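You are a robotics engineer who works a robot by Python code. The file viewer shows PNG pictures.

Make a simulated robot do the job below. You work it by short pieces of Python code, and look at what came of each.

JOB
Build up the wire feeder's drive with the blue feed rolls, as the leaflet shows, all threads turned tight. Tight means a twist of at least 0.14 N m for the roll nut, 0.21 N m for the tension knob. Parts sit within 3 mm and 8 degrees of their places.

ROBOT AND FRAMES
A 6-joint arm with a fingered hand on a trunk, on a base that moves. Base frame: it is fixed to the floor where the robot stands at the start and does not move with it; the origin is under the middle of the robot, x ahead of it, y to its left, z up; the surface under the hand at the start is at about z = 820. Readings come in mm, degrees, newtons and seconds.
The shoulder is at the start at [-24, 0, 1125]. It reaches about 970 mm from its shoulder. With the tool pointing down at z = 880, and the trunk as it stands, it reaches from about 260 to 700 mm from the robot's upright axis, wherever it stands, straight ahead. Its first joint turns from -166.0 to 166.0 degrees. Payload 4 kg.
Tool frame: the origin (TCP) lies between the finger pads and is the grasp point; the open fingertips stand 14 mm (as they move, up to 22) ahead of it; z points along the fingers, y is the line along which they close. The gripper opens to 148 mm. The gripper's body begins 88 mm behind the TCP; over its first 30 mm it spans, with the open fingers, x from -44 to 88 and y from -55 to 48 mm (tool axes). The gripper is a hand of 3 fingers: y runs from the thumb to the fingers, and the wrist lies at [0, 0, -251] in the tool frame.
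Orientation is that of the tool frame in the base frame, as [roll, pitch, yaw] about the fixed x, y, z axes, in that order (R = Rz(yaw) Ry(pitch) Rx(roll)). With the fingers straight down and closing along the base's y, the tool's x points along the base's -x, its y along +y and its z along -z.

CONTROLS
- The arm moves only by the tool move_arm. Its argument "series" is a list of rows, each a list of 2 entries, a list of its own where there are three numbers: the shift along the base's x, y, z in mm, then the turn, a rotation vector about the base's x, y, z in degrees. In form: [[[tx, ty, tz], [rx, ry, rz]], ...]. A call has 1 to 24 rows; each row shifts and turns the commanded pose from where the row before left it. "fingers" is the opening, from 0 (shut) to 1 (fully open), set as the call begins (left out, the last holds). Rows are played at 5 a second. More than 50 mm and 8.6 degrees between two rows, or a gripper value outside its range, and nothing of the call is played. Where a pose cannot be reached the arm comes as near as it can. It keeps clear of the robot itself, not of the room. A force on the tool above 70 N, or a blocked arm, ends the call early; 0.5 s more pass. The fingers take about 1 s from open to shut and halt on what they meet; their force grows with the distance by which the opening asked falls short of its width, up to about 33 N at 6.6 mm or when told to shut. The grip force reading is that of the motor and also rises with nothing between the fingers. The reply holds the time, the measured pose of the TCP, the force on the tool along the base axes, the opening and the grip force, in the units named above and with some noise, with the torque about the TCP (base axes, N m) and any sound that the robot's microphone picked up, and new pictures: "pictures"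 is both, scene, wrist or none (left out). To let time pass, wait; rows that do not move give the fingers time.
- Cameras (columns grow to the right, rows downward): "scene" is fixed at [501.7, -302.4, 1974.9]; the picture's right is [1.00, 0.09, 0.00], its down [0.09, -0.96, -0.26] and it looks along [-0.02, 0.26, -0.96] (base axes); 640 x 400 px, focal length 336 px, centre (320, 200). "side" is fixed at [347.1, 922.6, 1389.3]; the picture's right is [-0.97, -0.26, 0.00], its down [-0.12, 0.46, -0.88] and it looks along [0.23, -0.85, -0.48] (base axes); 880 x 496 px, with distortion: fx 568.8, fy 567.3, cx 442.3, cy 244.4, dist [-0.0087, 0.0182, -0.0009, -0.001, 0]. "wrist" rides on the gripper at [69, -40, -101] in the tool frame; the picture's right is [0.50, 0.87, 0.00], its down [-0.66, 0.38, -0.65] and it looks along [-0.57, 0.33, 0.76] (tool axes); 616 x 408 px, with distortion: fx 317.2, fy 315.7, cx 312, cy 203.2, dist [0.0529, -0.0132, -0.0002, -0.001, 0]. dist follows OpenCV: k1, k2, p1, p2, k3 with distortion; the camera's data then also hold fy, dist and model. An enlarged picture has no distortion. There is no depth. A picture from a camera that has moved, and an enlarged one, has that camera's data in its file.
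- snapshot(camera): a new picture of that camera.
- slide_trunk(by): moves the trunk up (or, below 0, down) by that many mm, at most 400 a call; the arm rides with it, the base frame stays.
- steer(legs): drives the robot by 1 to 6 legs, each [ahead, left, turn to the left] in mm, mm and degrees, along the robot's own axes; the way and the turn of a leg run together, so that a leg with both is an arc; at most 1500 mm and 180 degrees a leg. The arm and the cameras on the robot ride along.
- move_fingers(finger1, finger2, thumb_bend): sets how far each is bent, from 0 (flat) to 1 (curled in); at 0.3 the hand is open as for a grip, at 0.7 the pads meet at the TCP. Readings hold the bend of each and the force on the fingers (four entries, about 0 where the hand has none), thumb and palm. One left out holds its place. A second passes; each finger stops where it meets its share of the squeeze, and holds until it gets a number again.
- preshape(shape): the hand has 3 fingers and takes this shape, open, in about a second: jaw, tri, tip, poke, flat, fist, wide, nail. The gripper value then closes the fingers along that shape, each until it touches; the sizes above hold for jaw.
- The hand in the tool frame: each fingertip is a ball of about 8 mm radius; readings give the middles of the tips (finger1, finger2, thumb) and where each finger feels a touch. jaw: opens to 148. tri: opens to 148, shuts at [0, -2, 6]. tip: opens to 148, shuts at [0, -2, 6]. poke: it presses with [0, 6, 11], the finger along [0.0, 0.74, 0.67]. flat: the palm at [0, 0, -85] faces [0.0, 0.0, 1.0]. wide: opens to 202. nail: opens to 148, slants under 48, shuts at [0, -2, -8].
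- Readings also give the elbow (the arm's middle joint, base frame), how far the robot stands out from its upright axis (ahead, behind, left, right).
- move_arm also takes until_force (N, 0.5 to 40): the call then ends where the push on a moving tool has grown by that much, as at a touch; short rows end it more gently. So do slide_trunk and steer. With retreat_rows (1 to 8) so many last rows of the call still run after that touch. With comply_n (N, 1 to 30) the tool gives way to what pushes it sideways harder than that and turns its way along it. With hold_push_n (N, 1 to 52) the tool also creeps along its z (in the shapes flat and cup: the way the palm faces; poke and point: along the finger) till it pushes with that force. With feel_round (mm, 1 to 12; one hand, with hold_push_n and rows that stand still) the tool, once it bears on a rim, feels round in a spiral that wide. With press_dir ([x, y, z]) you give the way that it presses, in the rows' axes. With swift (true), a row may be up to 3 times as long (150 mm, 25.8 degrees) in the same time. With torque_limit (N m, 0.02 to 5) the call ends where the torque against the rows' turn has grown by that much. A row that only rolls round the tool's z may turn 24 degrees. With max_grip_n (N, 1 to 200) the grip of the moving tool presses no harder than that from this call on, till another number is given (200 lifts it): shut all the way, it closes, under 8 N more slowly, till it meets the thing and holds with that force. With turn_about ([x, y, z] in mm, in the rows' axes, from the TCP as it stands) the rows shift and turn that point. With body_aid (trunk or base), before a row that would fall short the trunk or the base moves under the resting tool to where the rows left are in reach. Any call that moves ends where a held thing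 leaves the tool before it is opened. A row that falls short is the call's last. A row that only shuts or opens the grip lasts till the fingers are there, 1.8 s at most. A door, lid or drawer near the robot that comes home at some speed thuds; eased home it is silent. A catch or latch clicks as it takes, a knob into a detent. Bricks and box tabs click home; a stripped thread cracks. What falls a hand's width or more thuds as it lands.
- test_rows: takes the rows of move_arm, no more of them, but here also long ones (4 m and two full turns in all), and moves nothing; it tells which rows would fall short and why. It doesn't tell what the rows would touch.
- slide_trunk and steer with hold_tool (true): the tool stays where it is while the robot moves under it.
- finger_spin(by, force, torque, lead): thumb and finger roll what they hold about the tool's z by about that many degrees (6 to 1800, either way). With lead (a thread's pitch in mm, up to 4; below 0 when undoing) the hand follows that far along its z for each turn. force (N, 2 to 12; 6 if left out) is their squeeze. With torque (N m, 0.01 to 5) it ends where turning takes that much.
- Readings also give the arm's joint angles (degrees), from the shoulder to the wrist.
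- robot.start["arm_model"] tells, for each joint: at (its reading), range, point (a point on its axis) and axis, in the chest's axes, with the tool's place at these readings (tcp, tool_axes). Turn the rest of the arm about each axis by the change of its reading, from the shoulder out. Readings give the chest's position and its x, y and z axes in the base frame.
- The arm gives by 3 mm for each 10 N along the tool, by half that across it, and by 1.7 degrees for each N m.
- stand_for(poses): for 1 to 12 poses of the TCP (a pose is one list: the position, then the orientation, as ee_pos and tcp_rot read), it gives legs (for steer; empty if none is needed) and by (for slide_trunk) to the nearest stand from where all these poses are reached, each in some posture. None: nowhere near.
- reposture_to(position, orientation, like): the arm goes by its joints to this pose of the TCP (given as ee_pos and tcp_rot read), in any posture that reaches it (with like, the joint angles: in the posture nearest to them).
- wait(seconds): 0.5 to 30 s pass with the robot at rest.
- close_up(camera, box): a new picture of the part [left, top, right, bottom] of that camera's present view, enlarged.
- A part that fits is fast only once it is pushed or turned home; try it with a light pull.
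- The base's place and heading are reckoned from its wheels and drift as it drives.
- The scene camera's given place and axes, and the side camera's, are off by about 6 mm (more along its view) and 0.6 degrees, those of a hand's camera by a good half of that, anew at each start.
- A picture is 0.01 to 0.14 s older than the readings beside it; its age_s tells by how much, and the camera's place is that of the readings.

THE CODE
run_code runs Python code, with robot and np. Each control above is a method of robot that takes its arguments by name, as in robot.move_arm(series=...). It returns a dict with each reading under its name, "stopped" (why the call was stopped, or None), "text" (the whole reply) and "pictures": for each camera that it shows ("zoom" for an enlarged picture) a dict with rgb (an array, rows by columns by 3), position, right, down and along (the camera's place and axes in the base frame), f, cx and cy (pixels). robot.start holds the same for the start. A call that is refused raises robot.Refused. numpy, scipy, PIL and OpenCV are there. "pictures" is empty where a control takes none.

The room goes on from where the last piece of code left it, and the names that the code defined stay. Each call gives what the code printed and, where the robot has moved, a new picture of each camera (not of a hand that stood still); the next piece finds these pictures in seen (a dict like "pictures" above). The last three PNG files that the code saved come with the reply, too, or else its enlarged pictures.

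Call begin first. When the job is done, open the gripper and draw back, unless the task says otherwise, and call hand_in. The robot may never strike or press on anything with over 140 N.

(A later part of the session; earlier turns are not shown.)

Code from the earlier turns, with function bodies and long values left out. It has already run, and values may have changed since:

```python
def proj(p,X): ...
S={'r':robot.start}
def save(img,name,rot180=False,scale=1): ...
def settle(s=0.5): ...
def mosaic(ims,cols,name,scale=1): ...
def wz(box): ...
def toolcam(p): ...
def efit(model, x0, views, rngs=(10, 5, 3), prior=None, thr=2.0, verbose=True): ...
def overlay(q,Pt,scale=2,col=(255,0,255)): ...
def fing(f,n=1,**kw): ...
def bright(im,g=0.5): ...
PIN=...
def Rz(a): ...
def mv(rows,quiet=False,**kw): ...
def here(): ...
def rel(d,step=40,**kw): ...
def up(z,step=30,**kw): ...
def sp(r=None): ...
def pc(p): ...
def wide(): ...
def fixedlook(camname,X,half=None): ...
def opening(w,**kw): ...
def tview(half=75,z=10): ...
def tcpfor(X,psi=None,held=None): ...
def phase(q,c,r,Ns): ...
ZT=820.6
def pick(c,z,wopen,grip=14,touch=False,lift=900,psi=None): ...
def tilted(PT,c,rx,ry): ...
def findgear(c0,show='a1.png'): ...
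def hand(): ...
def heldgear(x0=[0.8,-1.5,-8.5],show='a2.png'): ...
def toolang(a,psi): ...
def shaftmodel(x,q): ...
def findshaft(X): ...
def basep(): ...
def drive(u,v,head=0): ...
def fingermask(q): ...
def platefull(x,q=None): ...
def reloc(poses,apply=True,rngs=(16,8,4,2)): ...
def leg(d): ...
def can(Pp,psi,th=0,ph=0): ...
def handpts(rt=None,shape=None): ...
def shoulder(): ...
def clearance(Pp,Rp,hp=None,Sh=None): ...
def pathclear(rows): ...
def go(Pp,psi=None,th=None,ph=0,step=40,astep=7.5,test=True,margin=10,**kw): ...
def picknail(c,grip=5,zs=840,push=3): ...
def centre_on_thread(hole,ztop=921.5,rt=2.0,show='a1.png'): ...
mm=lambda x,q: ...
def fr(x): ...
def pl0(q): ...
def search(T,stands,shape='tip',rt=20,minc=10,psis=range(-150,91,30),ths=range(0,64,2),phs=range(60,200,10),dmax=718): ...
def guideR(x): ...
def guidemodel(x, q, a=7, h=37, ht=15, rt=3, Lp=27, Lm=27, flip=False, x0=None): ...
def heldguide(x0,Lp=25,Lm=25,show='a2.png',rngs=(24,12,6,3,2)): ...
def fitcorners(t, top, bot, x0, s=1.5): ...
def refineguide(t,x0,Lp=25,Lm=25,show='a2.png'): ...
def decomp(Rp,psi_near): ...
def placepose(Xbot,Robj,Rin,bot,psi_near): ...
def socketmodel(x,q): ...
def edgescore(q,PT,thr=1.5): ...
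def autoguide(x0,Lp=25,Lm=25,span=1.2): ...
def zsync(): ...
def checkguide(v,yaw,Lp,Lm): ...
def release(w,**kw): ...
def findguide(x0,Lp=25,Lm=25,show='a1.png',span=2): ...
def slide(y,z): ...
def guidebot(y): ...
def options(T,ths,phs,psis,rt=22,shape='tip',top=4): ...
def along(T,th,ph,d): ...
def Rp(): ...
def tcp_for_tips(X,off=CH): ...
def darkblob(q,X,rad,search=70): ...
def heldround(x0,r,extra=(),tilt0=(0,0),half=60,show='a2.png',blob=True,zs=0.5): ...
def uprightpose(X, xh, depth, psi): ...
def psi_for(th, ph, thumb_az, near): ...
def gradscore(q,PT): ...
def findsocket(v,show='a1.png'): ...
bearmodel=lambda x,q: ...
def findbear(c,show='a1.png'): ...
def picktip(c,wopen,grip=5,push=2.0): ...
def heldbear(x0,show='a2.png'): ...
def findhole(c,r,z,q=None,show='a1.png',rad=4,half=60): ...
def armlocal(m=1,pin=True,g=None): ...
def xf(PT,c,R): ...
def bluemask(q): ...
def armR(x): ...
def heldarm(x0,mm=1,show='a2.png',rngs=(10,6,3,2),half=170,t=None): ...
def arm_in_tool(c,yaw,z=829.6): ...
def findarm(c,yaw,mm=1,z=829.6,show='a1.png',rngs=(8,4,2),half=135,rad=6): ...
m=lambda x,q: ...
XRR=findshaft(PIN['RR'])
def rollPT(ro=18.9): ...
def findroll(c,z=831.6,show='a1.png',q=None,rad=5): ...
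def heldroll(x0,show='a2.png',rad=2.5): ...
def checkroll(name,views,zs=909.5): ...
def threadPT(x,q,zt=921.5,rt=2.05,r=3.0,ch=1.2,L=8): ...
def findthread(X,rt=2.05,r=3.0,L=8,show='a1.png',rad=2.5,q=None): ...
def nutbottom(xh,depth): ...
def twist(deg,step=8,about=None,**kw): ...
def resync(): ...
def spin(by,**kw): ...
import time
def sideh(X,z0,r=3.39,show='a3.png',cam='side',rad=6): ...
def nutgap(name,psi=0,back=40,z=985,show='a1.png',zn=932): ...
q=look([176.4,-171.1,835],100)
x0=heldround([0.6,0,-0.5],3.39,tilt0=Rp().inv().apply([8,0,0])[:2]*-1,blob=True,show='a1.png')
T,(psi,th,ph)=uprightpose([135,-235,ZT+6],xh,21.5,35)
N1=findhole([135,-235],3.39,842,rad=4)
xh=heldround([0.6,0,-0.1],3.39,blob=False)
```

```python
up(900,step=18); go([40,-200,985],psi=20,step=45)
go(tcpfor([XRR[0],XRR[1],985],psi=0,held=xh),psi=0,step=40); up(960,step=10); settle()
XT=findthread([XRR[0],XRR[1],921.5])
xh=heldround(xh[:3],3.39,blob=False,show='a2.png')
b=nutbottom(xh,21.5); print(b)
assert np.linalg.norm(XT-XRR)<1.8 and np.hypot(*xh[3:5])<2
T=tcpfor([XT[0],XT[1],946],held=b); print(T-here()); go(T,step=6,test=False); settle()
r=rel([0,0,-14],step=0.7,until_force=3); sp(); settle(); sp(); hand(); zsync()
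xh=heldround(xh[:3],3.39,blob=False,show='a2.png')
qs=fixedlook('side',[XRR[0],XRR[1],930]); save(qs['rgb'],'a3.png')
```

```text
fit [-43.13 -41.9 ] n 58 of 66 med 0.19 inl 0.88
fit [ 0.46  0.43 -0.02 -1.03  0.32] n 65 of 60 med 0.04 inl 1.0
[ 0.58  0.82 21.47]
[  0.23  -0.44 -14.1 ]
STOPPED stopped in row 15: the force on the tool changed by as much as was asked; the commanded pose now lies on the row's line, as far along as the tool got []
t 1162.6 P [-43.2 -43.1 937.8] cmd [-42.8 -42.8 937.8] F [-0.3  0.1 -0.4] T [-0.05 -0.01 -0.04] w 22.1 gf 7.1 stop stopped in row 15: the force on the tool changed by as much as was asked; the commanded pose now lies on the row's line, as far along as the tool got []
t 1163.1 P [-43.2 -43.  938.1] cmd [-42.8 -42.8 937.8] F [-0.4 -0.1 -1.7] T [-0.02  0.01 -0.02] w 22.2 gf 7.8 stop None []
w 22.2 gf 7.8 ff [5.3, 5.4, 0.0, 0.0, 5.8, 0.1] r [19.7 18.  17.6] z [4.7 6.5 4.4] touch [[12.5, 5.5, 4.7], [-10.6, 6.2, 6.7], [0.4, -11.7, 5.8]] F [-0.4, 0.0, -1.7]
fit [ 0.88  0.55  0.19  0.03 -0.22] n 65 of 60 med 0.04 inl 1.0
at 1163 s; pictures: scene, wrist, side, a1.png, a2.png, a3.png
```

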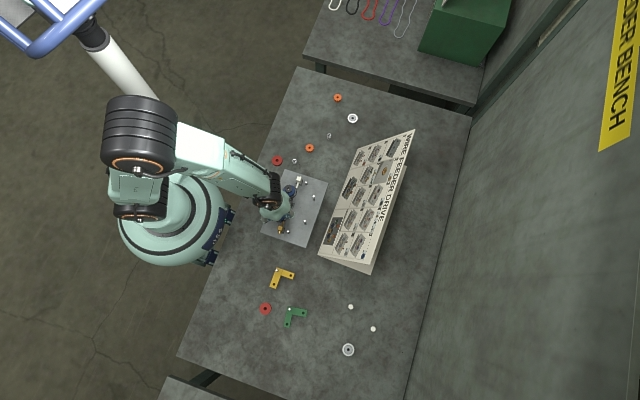

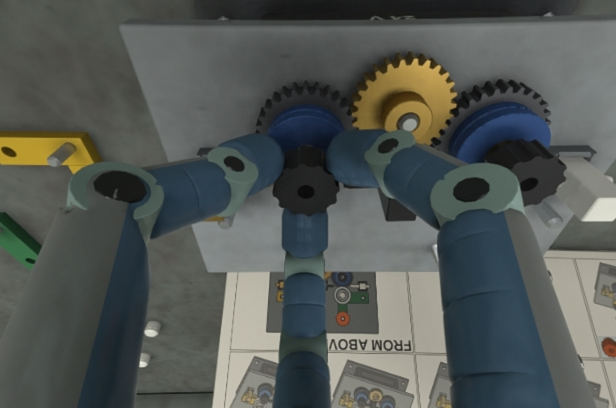

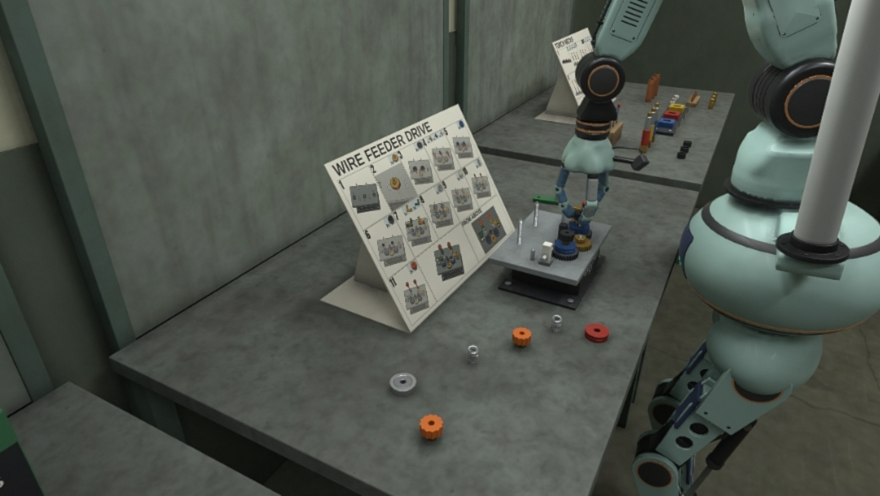

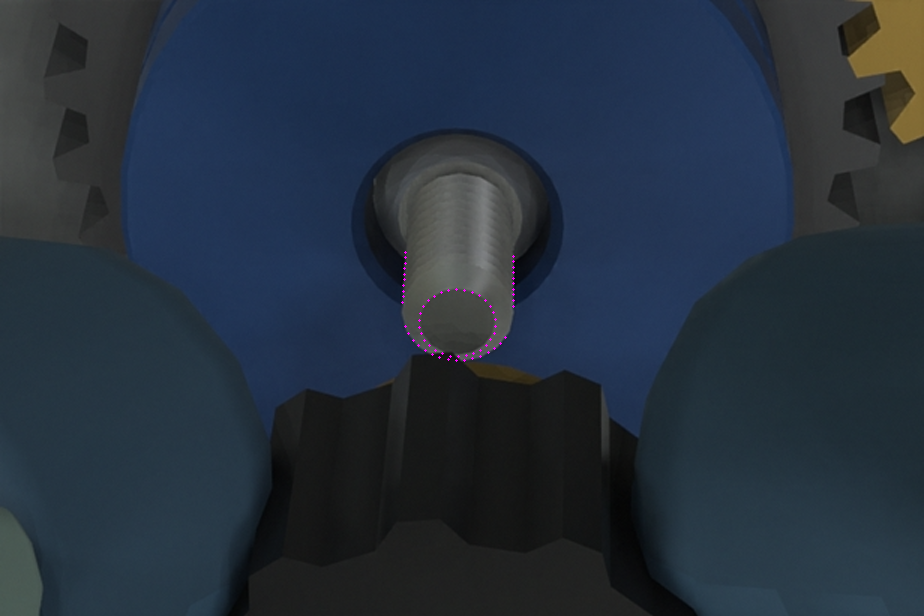

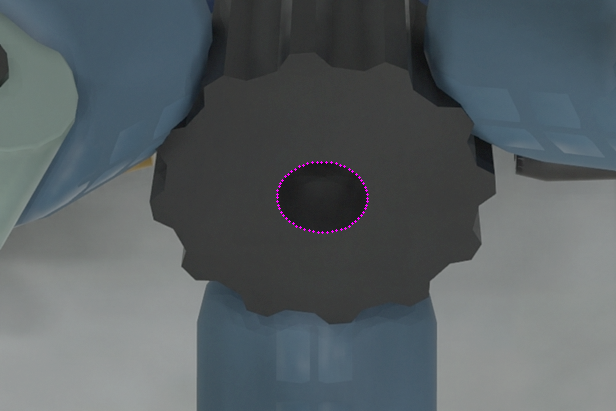

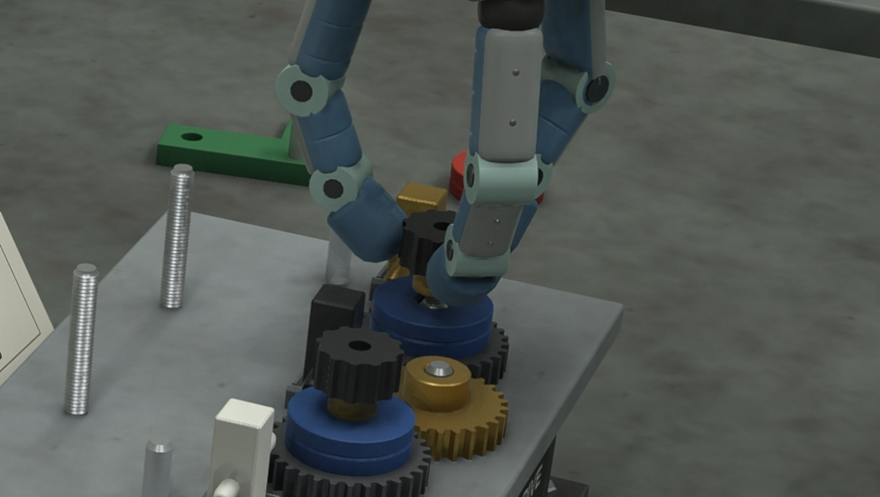

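```python
r=twist(90,about=xh,hold_push_n=3,torque_limit=0.1); sp()
if not r['stopped']:
    r=spin(1800,torque=0.19,lead=1.0)
print(sideh(PIN['RR'],933))
```

```text
t 1165.9 P [-44.3 -42.8 937.5] cmd [-44.3 -42.8 937.5] F [-1.3  0.8  2. ] T [-0.02  0.01  0.05] w 22.5 gf 8.1 stop None []
['wrist_force: [-0.2, 0.5, 0.5]', 'mean force: [-0.1, 0.09, 0.09]', 'ft_torque: [-0.01, 0.0, -0.03]', 'gripper_width: 31.8', 'grip_force: 0.1', 'finger forces: [0.0, 0.1, 0.0, 0.1, 0.1, 0.0]', 'fingertips: [[20.8, 11.9, 5.9], [-21.6, 12.0, 6.0], [-0.3, -23.9, 6.4]]', 'stops so far: 2', 'fingers rolled: 990.0', 'strokes: 7'] dt 60.7 P [-44.63 -43.13 937.7 ] psi -181.1
(np.float64(934.5), np.float64(-0.0))
at 1227 s; pictures: scene, wrist, side, a3.png
```

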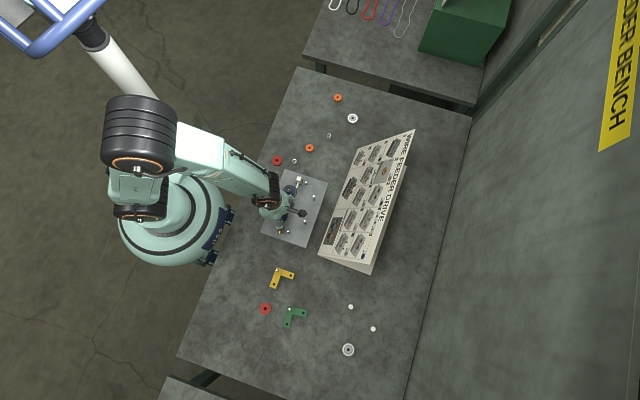

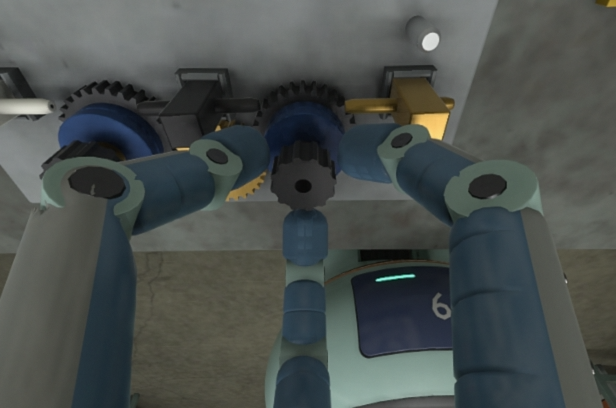

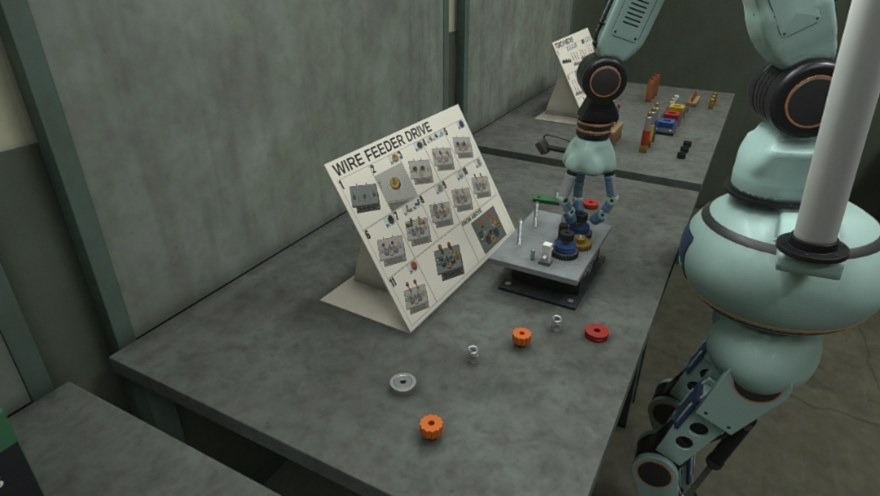

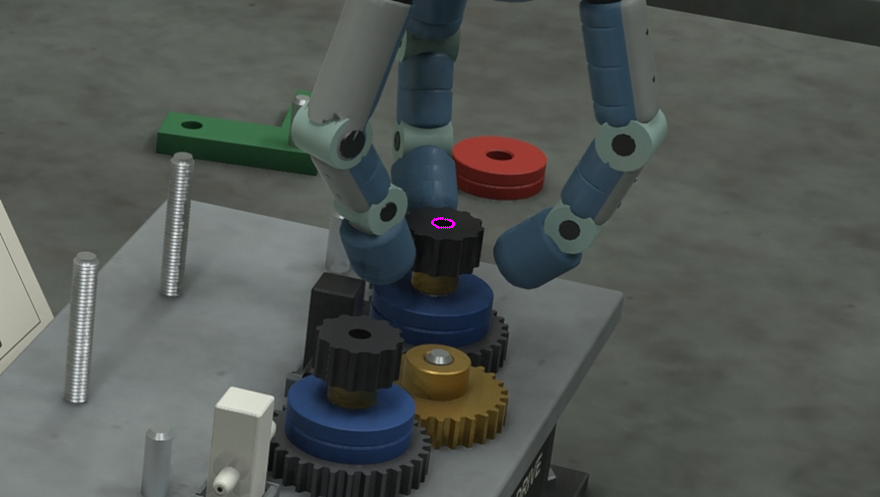

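```python
go([here()[0],here()[1],934.8],psi=-90,th=0,step=3,astep=8); settle()
XN=findhole([-43.3,-42.2],3.39,934.5,rad=2.5)
go(tcpfor([XN[0],XN[1],934.5],held=[0.7,0]),step=3)
r=spin(900,torque=0.19,lead=1.0)
print(sideh(PIN['RR'],933))
```

```text
fit [-42.74 -41.89] n 50 of 50 med 0.11 inl 1.0
['wrist_force: [0.1, 1.7, -0.5]', 'mean force: [0.44, 0.32, 0.15]', 'ft_torque: [-0.01, -0.02, 0.03]', 'gripper_width: 31.9', 'grip_force: 0.0', 'finger forces: [0.1, 0.0, 0.1, 0.0, 0.0, 0.0]', 'fingertips: [[20.8, 11.9, 5.9], [-19.9, 12.6, 6.7], [-0.3, -23.9, 6.4]]', 'stops so far: 2', 'fingers rolled: 432.0', 'strokes: 5', 'stopped: the twist at the wrist rose to the torque asked for'] dt 36.7 P [-42.91 -43.44 937.  ] psi -102.4
(np.float64(933.45), np.float64(-0.0))
at 1267 s; pictures: scene, wrist, side, a1.png, a3.png
```

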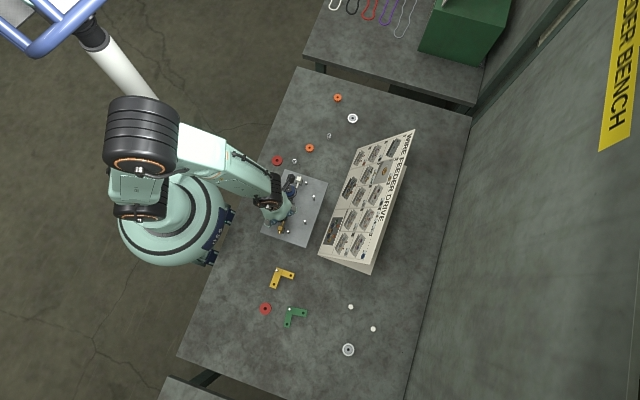

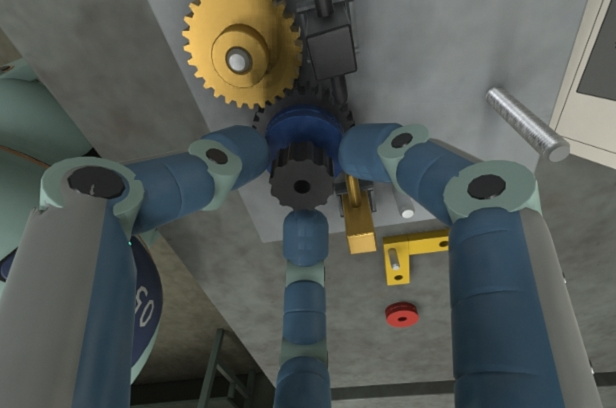

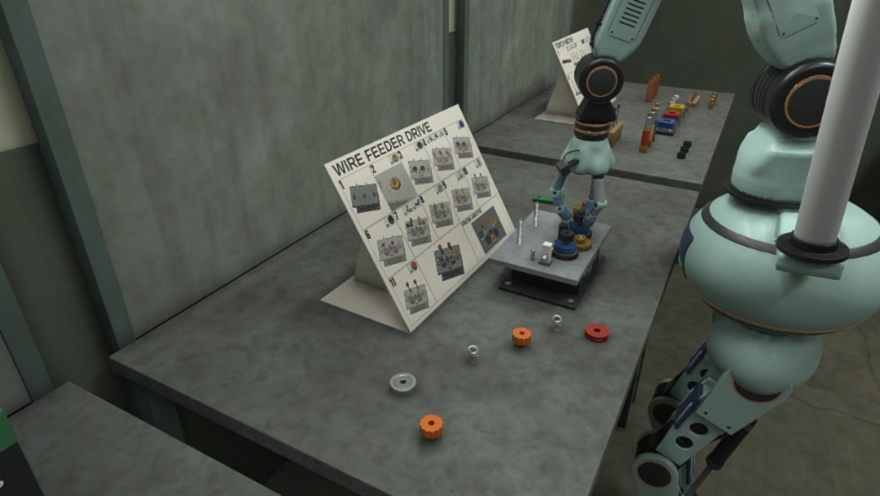

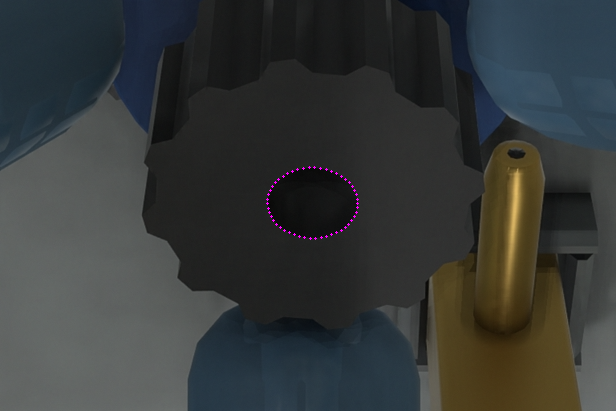

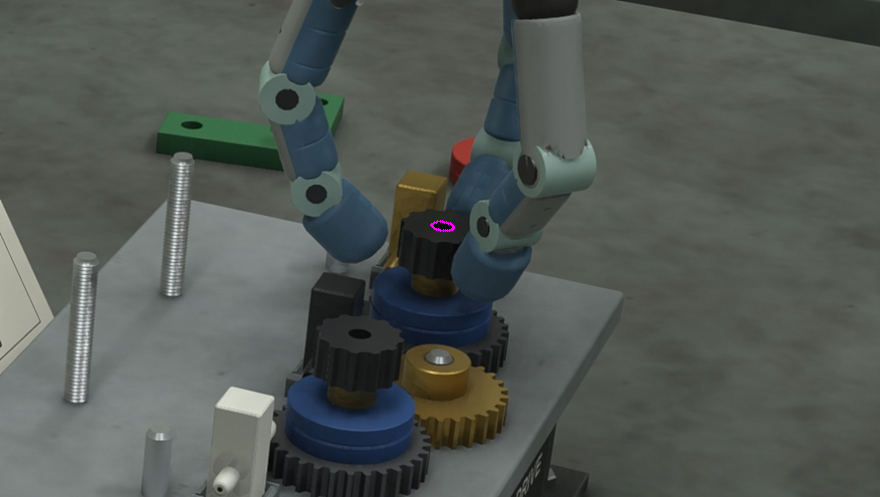

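```python
def tz(n=4):
    v=[]
    for i in range(n):
        r=mv([[[0,0,0],[0,0,0]]]); v.append(r['ft_torque'][2])
    return float(np.mean(v))
def sounds(r): return [l for l in r['text'].split('\n') if any(k in l.lower() for k in('sound','hear','crack','click','thud'))]
def torquecheck(target,step=4,about=(0.7,0),nmax=14):
    for i in range(nmax):
        r=twist(step,step=step,about=about,torque_limit=0.15); s=sounds(r); t=tz(3); print(i,'psi',round(S['psi'],1),'Tz',round(t,3),s,r['stopped'],S['r']['finger forces'])
        if t>target or r['stopped'] or s: break
go(tcpfor([XN[0],XN[1],933.3],psi=-100,held=[0.7,0]),psi=-100,th=0,step=2); settle()
t1=tview(60,z=0)
fing(0,n=6,max_grip_n=16); settle(); hand(); print(tz())
torquecheck(0.205)
release(32); go(tcpfor([XN[0],XN[1],933.3],psi=-100,held=[0.7,0]),psi=-100,th=0,step=2); settle(); t2=tview(60,z=0)
mosaic([bright(t1['rgb'],.7),bright(t2['rgb'],.7)],2,'m.png')
```

```text
w 22.5 gf 15.7 ff [13.3, 12.4, 0.1, 0.0, 13.5, 0.0] r [17.3 17.9 18.3] z [5.7 5.1 5.4] touch [[10.0, 6.7, 6.4], [-10.9, 6.5, 4.7], [0.8, -12.6, 5.0]] F [0.5, -0.2, -0.4]
0.07
0 psi -104.0 Tz 0.097 [] None [14.0, 14.2, 0.0, 0.1, 14.8, 0.0]
1 psi -108.0 Tz 0.143 [] None [13.9, 17.0, 0.1, 0.0, 15.0, 0.0]
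2 psi -112.0 Tz 0.13 [] None [13.9, 13.7, 0.0, 0.0, 12.3, 0.1]
3 psi -116.0 Tz 0.047 [] None [16.2, 13.4, 0.0, 0.0, 12.6, 0.0]
4 psi -120.0 Tz -0.013 [] None [16.7, 12.8, 0.1, 0.0, 12.3, 0.0]
5 psi -124.0 Tz 0.033 [] None [17.0, 14.2, 0.0, 0.0, 12.1, 0.0]
6 psi -128.0 Tz 0.153 [] None [16.7, 15.4, 0.1, 0.0, 12.2, 0.0]
7 psi -132.0 Tz 0.227 [] None [16.8, 15.8, 0.0, 0.0, 13.9, 0.1]
t 1287.9 P [-42.1 -43.  931.2] cmd [-42.1 -43.  931.2] F [-0.4 -0.1  0.4] T [-0.03 -0.01 -0.03] w 33.0 gf 0.1 stop None []
at 1290 s; pictures: scene, wrist, side, m.png
```

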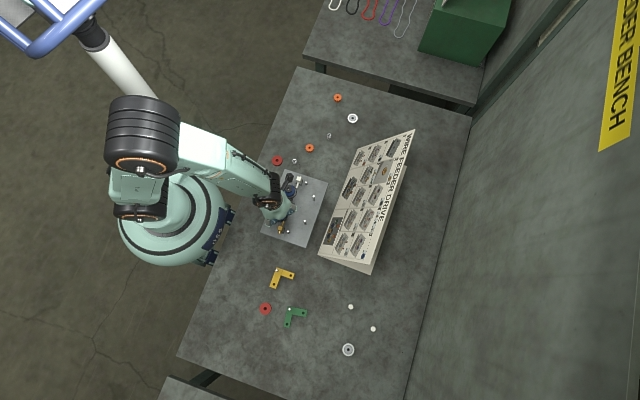

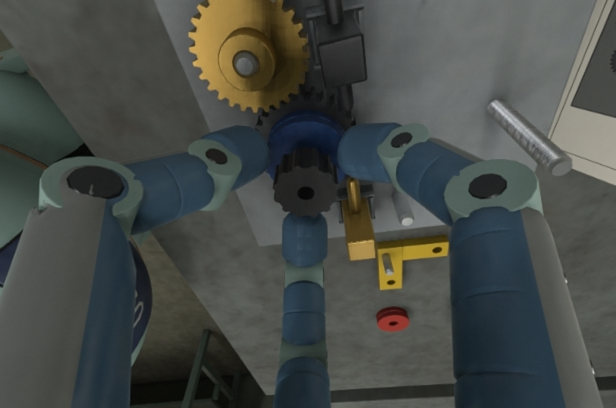

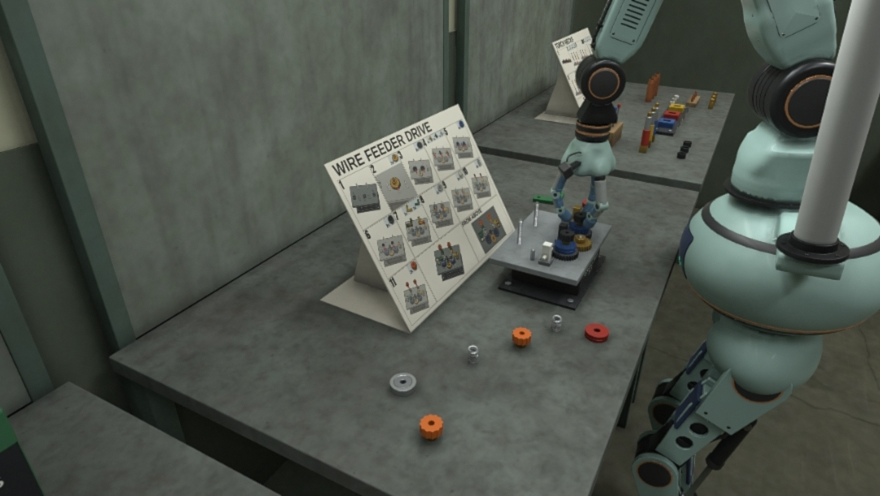

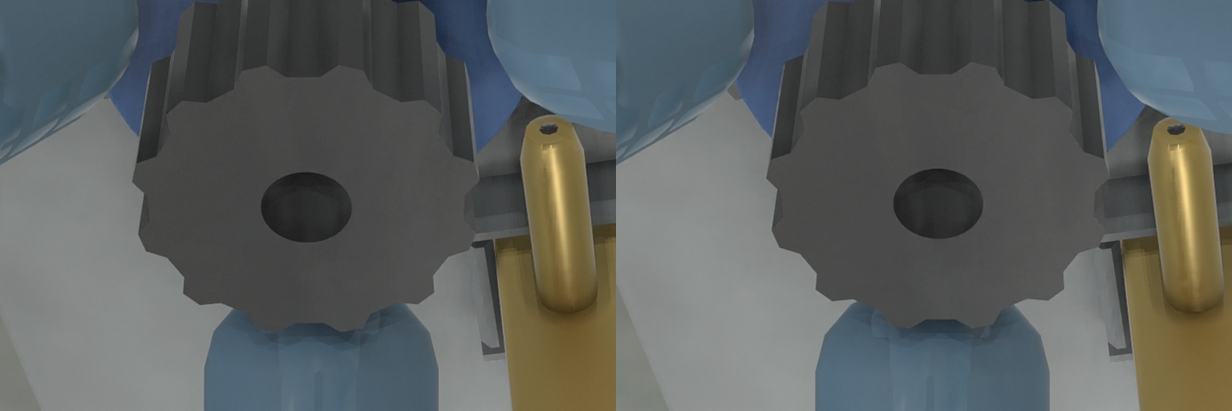

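```python
up(985,step=12); opening(60)
go([-5,-43,985],psi=-120,step=20); up(972); settle()
def findstud(X,show='a1.png',L=12,q=None,rad=2.5): return findthread(X,rt=2.8,r=4.0,L=L,show=show,q=q,rad=rad)
XSR=findstud(np.array(PIN['SR'])+[.7,.7,0],show='a1.png'); XPR=findstud(np.array(PIN['PR'])+[.7,.7,0],show='a2.png')
print(XSR-XPR)
```

```text
fit [ 44.59 -42.16] n 45 of 66 med 0.45 inl 0.69
fit [  1.19 -87.84] n 52 of 66 med 0.14 inl 0.9
[43.41 45.68]
at 1294 s; pictures: scene, wrist, side, a1.png, a2.png
```

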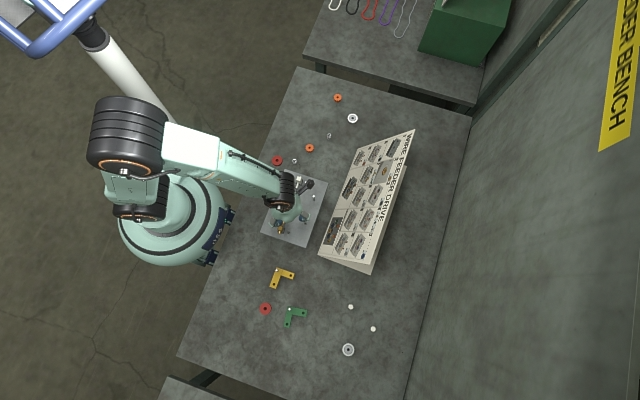

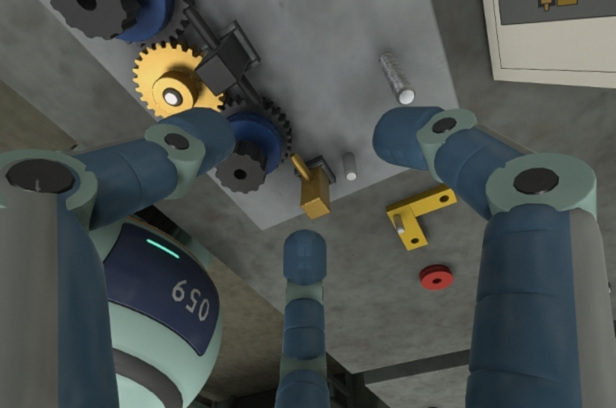

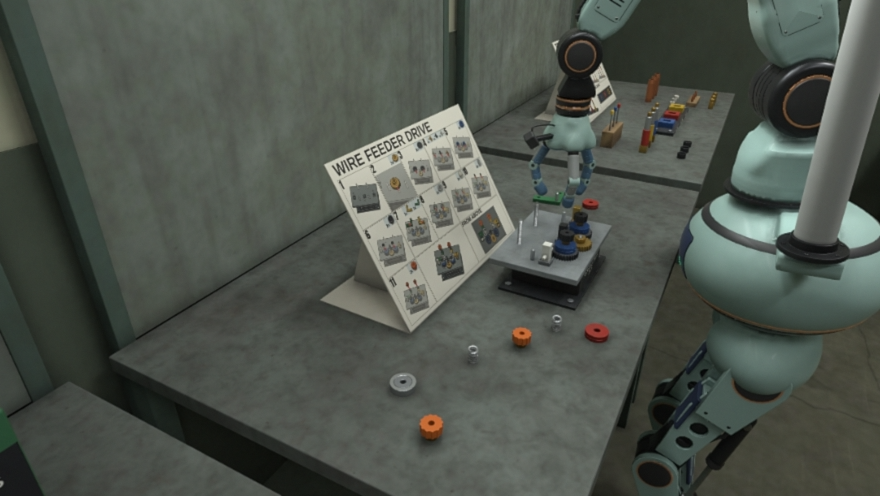

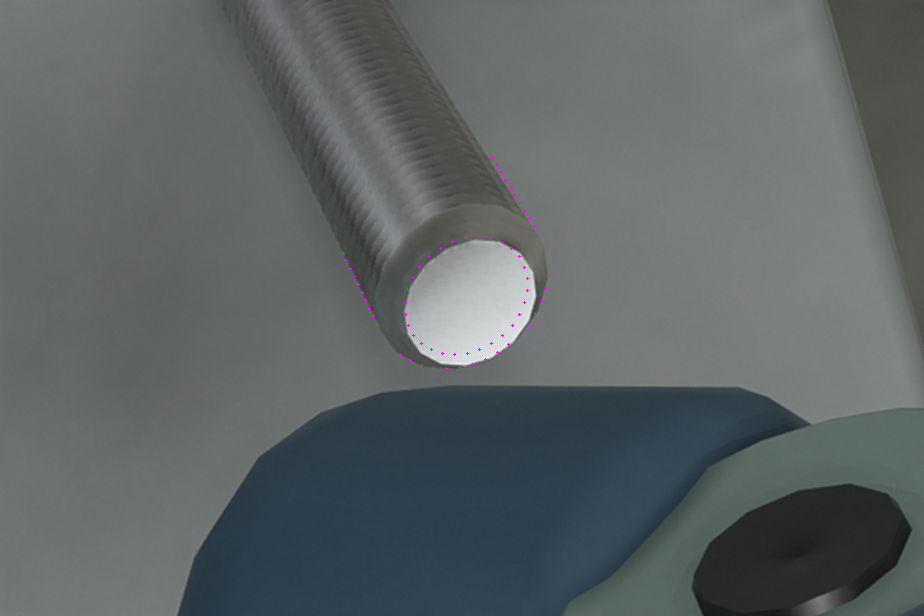

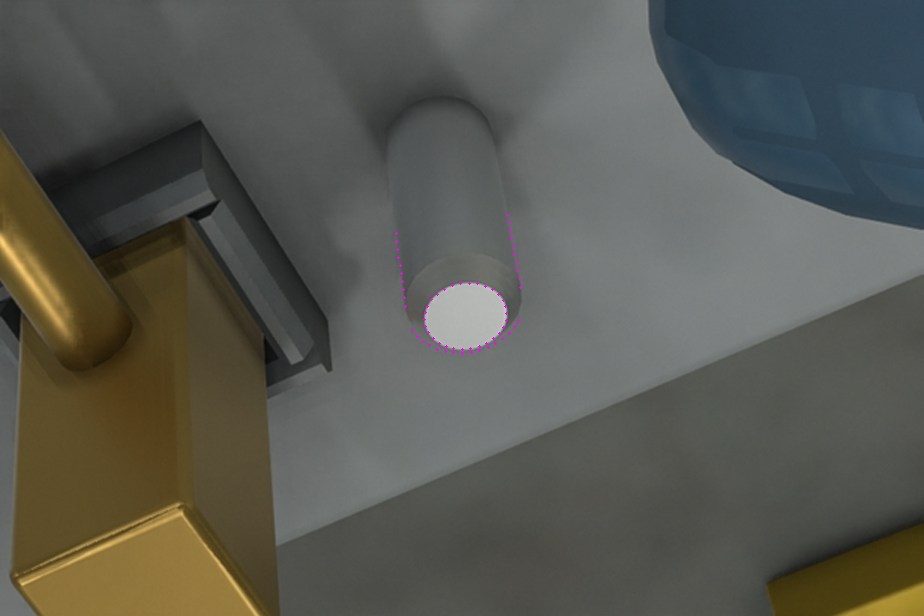

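```python
def findstud(X,show='a1.png',L=12,q=None,rad=2.5,rt=3.0): return findthread(X,rt=rt,r=4.0,L=L,show=show,q=q,rad=rad)
XSR=findstud([*XSR,938.7],show='a1.png')
up(985); opening(40); go([2,-214,985],step=40); up(885,step=25); settle()
YA=findarm([2.5,-213.5],0,rad=4,show='a3.png')
opening(22)
go(tcpfor([YA[0],YA[1],860],held=[0.3,0.5]),step=10); settle()
r=rel([0,0,846.5-here()[2]],step=2,until_force=3); settle(); sp()
fing(0,n=6,max_grip_n=20); hand(); sp()
xa0=heldarm(arm_in_tool(YA,YA[2]),show=None,rngs=(14,8,4,2))
rel([0,0,10],step=2); settle(1.5); hand(); sp()
xa=heldarm(xa0+[0,0,0,2,-1,0],rngs=(14,8,4,2))
```

```text
fit [ 44.62 -42.59] n 50 of 66 med 0.35 inl 0.98
fit [   1.91 -212.96   -0.34] n 167 of 214 med 0.54 inl 0.87
t 1303.9 P [   1.  -211.8  847.3] cmd [   1.3 -212.2  846.6] F [ 0.1  0.2 -0.5] T [ 0.01  0.   -0.01] w 21.1 gf 0.1 stop None []
w 3.2 gf 20.2 ff [17.6, 19.0, 0.0, 0.0, 18.3, 0.1] r [9.7 8.8 8.3] z [5.6 6.1 5.3] touch [[2.6, 2.2, 6.0], [-3.8, 1.7, 6.0], [-0.8, -3.6, 5.7]] F [-0.4, 0.7, 0.0]
t 1306.0 P [   2.5 -211.9  846.4] cmd [   1.3 -212.2  846.6] F [-0.6  0.6  0. ] T [-0.04  0.    0.01] w 3.2 gf 20.2 stop None []
fit [-0.07  0.19 16.49  0.88 -0.49 31.75] n 157 of 214 med 0.19 inl 0.97
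w 3.3 gf 19.5 ff [18.7, 20.3, 0.0, 0.1, 17.7, 0.0] r [9.7 9.5 8.3] z [5.6 5.8 5.3] touch [[3.5, 2.7, 6.4], [-3.5, 2.6, 6.1], [0.4, -3.1, 4.8]] F [0.7, -0.4, -0.5]
t 1309.0 P [   1.8 -211.4  856.4] cmd [   1.4 -212.1  856.6] F [ 0.8 -0.2 -0.5] T [-0.02 -0.    0.01] w 3.3 gf 19.5 stop None []
fit [-0.13 -0.02 16.45  3.51 -0.38 32.41] n 152 of 214 med 0.17 inl 0.95
at 1309 s; pictures: scene, wrist, side, a1.png, a3.png, a2.png
```

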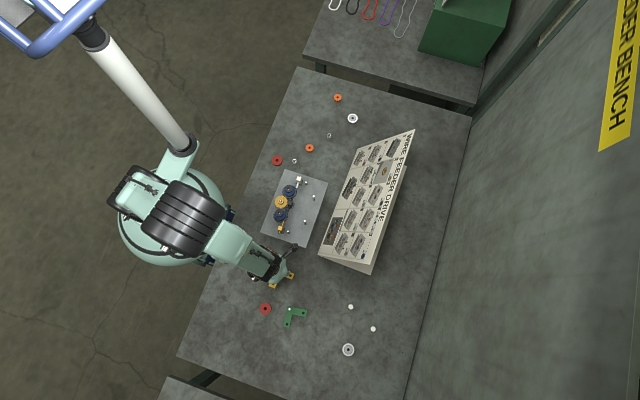

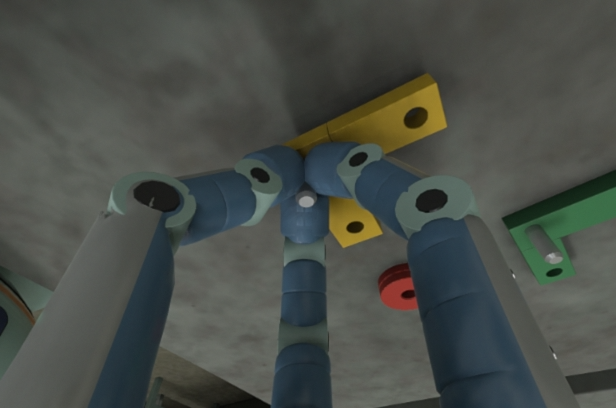

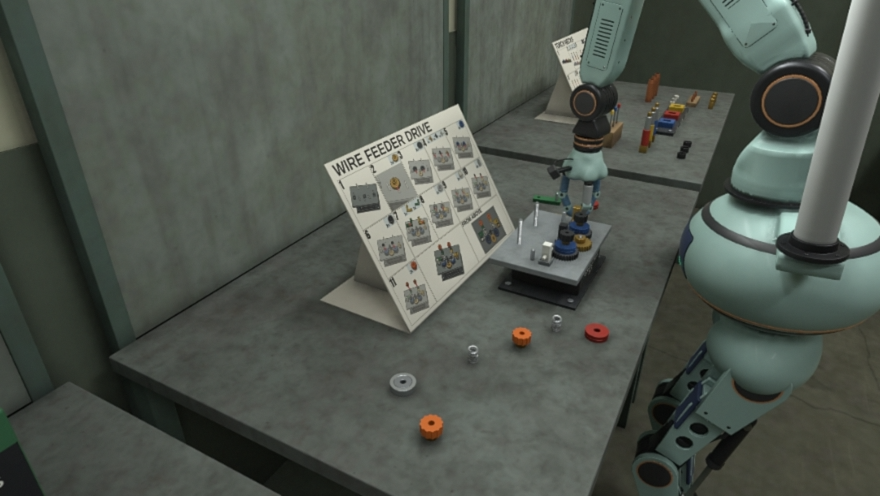

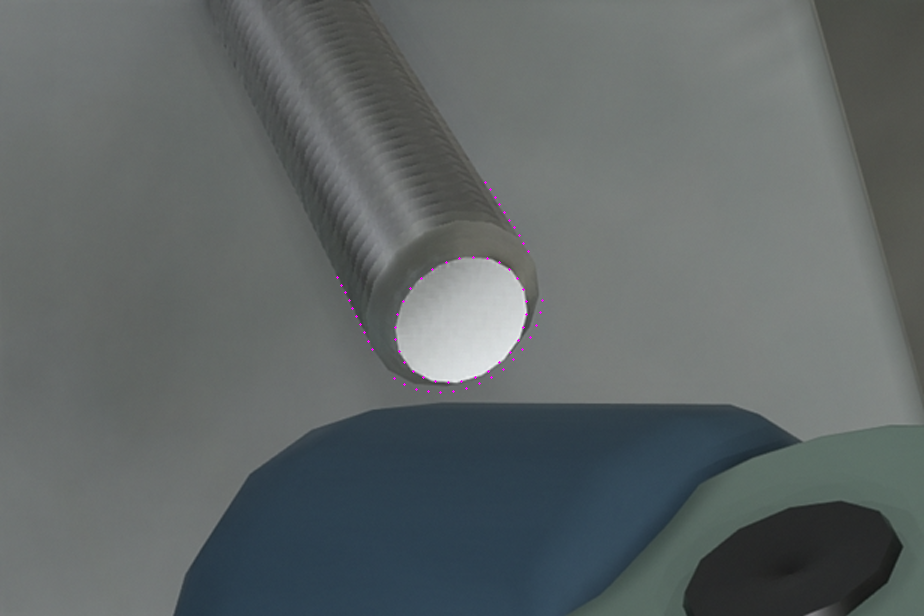

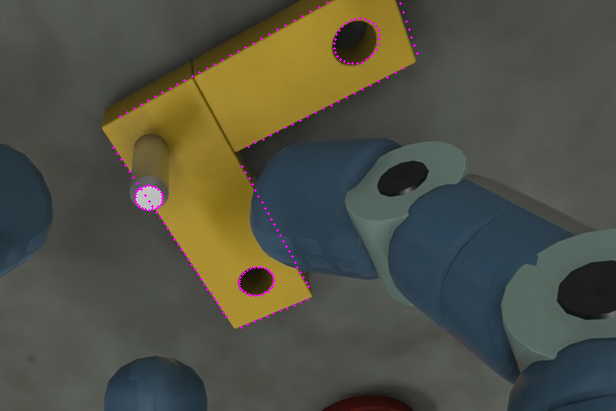

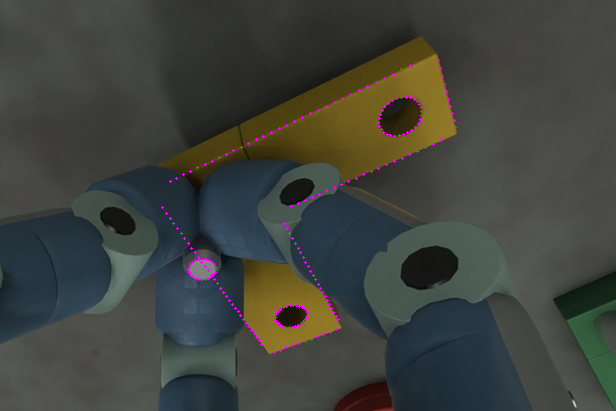

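```python
def armpose(xa,mm,XS,XP,ztop,psi_near,w=0.0):
    _,h2,h1=armlocal(mm); d=np.array(XS[:2])-np.array(XP[:2]); dl=(h1-h2)[:2]
    yaw=np.degrees(np.arctan2(d[1],d[0])-np.arctan2(dl[1],dl[0])); Ro=Rz(yaw); Rin=armR(xa)
    Rt=Ro*Rin.inv(); ref=h1*(1-w)+h2*w; X=np.array([*(np.array(XS[:2])*(1-w)+np.array(XP[:2])*w),ztop])
    return X-Rt.apply(xa[:3]+Rin.apply(ref)),decomp(Rt,psi_near),yaw
def armnow(xa,mm):
    _,h2,h1=armlocal(mm); R=Rp()*armR(xa); o=here()+Rp().apply(xa[:3]); z=R.apply([0,0,1])
    print('h1',(o+R.apply(h1)).round(2),'h2',(o+R.apply(h2)).round(2),'pin',o.round(2),'tilt',np.degrees(z[:2]).round(2)); return o+R.apply(h1),o+R.apply(h2)
up(900,step=15); up(985,step=25)
T,(psi,th,ph),yaw=armpose(xa,1,XSR,XPR,968,-120); print(T,psi,th,ph,yaw)
go(T,psi=psi,th=th,ph=ph,step=25); settle(1)
xa=heldarm(xa,rngs=(14,8,4,2),show='a1.png'); armnow(xa,1)
T,(psi,th,ph),yaw=armpose(xa,1,XSR,XPR,952,-120); print(T,psi,th,ph,yaw)
go(T,psi=psi,th=th,ph=ph,step=5); settle(1)
xa=heldarm(xa,rngs=(14,8,4,2)); h1,h2=armnow(xa,1); hand()
qs=fixedlook('side',[20,-43,940]); save(qs['rgb'],'a3.png')
```

```text
[ -4.15 -41.82 984.42] -117.6070559127063 3.5332845276266576 128.4988076074909 -0.02169208897425859
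fit [-2.15  3.04 20.37  0.3   3.11 30.45] n 58 of 214 med 0.4 inl 0.74
h1 [ 45.12 -44.41 968.12] h2 [  3.61 -91.04 965.41] pin [ -2.94 -46.25 964.22] tilt [-4.66  0.84]
[ -2.42 -38.3  972.21] -119.57035745035859 3.129528803732347 35.99925042254261 -0.02169208897425859
fit [-3.62  5.17 24.18 -3.01  2.16 31.72] n 111 of 214 med 0.48 inl 0.81
h1 [ 44.05 -46.42 948.89] h2 [ -0.15 -90.54 950.8 ] pin [ -4.18 -45.52 948.11] tilt [-0.86  3.33]
w 3.8 gf 20.3 ff [19.8, 18.8, 0.0, 0.0, 17.5, 0.1] r [8.7 7.6 8.3] z [6.  5.  5.3] touch [[3.6, 2.5, 6.8], [-2.0, 2.5, 5.1], [1.6, -4.6, 5.2]] F [0.3, 0.7, -0.7]
at 1316 s; pictures: scene, wrist, side, a1.png, a2.png, a3.png
```

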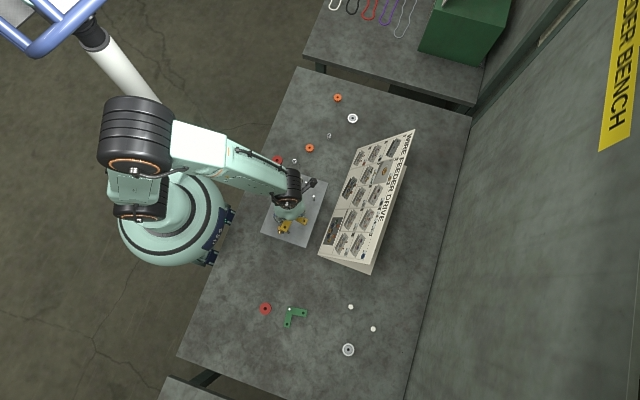

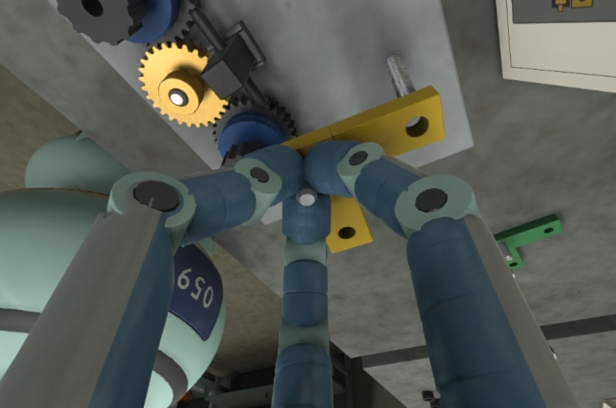

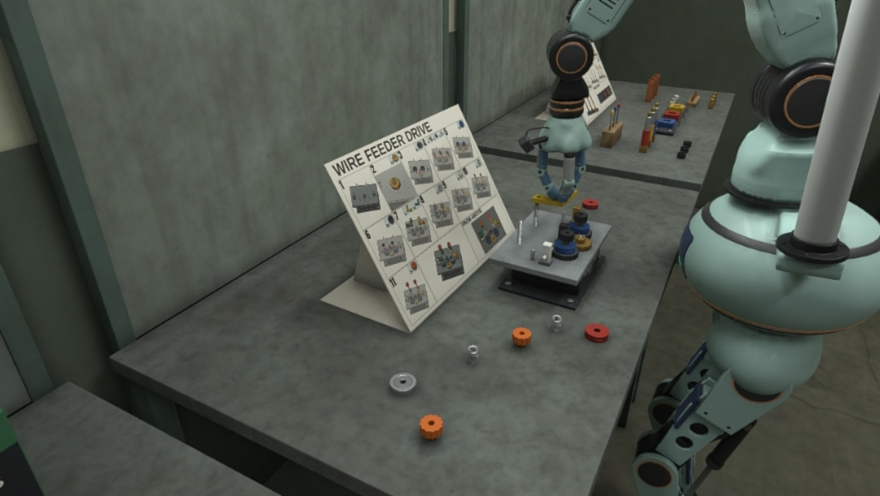

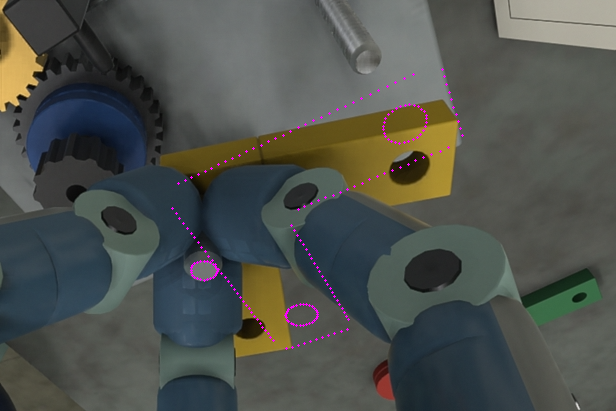

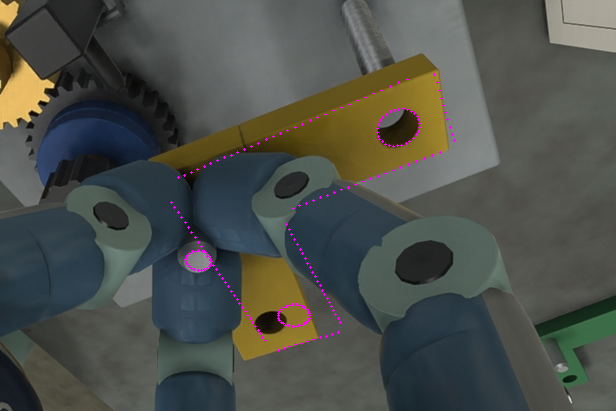

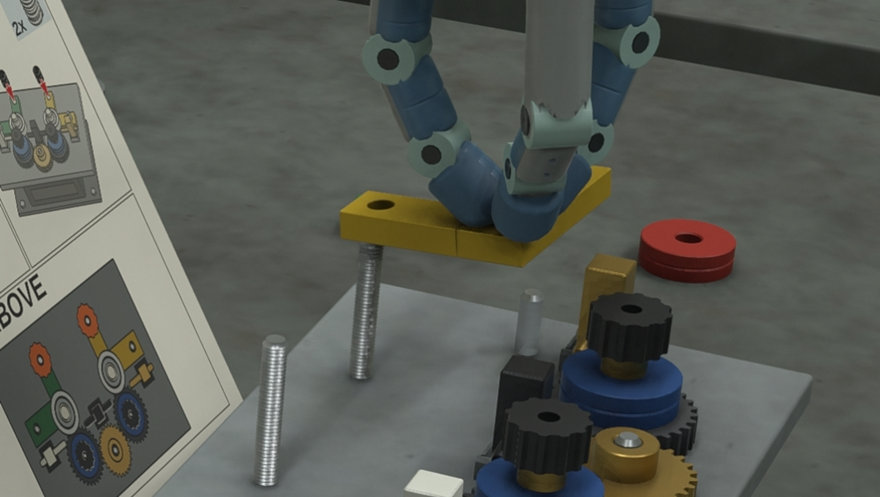

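```python
def armview(mm=1):
    c=np.array([365,170]) if mm==1 else np.array([250,170]); half=170; hh=half*408/616
    return toolcam(wz([c[0]-half,c[1]-hh,c[0]+half,c[1]+hh]))
def heldarm2(x0,mm=1,dy=14,show='a2.png',t=None,verbose=True):
    t=t or armview(mm); t['mask']=bluemask(t); PT=armlocal(mm)[0]; f=lambda x,q:xf(PT,x[:3],armR(x))
    def sc(x):
        P_=f(x,t); uv=proj(t,P_[0]); Hh,W=t['mask'].shape
        ok=~t['mask'][np.clip(uv[:,1].astype(int),0,Hh-1),np.clip(uv[:,0].astype(int),0,W-1)]
        return (np.minimum(gradscore(t,P_),20)*ok).sum()
    c=sorted([(sc(np.array(x0)+[0,0,0,0,0,d]),d) for d in np.arange(-dy,dy+.1,.5)])[::-1]; best=None
    ds=[c[0][1]]+[d for s,d in c if abs(d-c[0][1])>2.5][:1]
    for d in ds:
        x=efit(f,np.array(x0)+[0,0,0,0,0,d],[t],rngs=(10,6,3,2),prior=[1,1,1,4,4,9],thr=1.0,verbose=False); s=sc(x)
        if best is None or s>best[0]: best=(s,x)
    x=efit(f,best[1],[t],rngs=(3,2),prior=[3,3,3,9,9,9],thr=1.0,verbose=verbose)
    if show: save(overlay(t,f(x,t)[0],1),show)
    return x
w0=time.time(); xa=heldarm2([-0.13,0,16.45,3.5,-0.4,38],show='a1.png'); print(time.time()-w0,S['r']['t']); armnow(xa,1)
for i in range(3):
    settle(1.5); xa=heldarm2(xa,dy=5); print(S['r']['t']); armnow(xa,1)
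hand()
```

```text
fit [ 0.04 -0.28 16.13  3.19 -3.12 38.56] n 157 of 214 med 0.19 inl 0.94
1.582685947418213 1316.2
h1 [ 43.99 -45.55 950.32] h2 [ -4.89 -83.96 956.63] pin [ -3.44 -38.71 955.93] tilt [6.82 0.66]
fit [-0.04 -0.29 16.05  3.25 -2.94 39.67] n 156 of 214 med 0.21 inl 0.94
1317.7
h1 [ 43.79 -46.49 950.51] h2 [ -5.84 -83.95 956.69] pin [ -3.51 -38.74 956.01] tilt [6.7  0.52]
fit [-0.09 -0.36 16.05  3.11 -2.58 39.92] n 156 of 214 med 0.19 inl 0.92
1319.2
h1 [ 43.72 -46.66 950.83] h2 [ -6.11 -83.91 956.65] pin [ -3.59 -38.71 956.01] tilt [6.32 0.46]
fit [-0.17 -0.5  16.06  2.91 -2.39 40.74] n 157 of 214 med 0.17 inl 0.94
1320.7
h1 [ 43.48 -47.26 951.08] h2 [ -6.89 -83.79 956.77] pin [ -3.73 -38.63 956.01] tilt [6.05 0.54]
w 3.8 gf 20.0 ff [19.6, 19.9, 0.0, 0.0, 18.8, 0.0] r [8.7 9.5 9.1] z [6.  5.6 5.5] touch [[3.3, 2.7, 4.5], [-4.3, 1.4, 4.6], [0.4, -4.1, 4.8]] F [-0.7, -0.7, -0.5]
at 1321 s; pictures: scene, wrist, side, a1.png, a2.png
```

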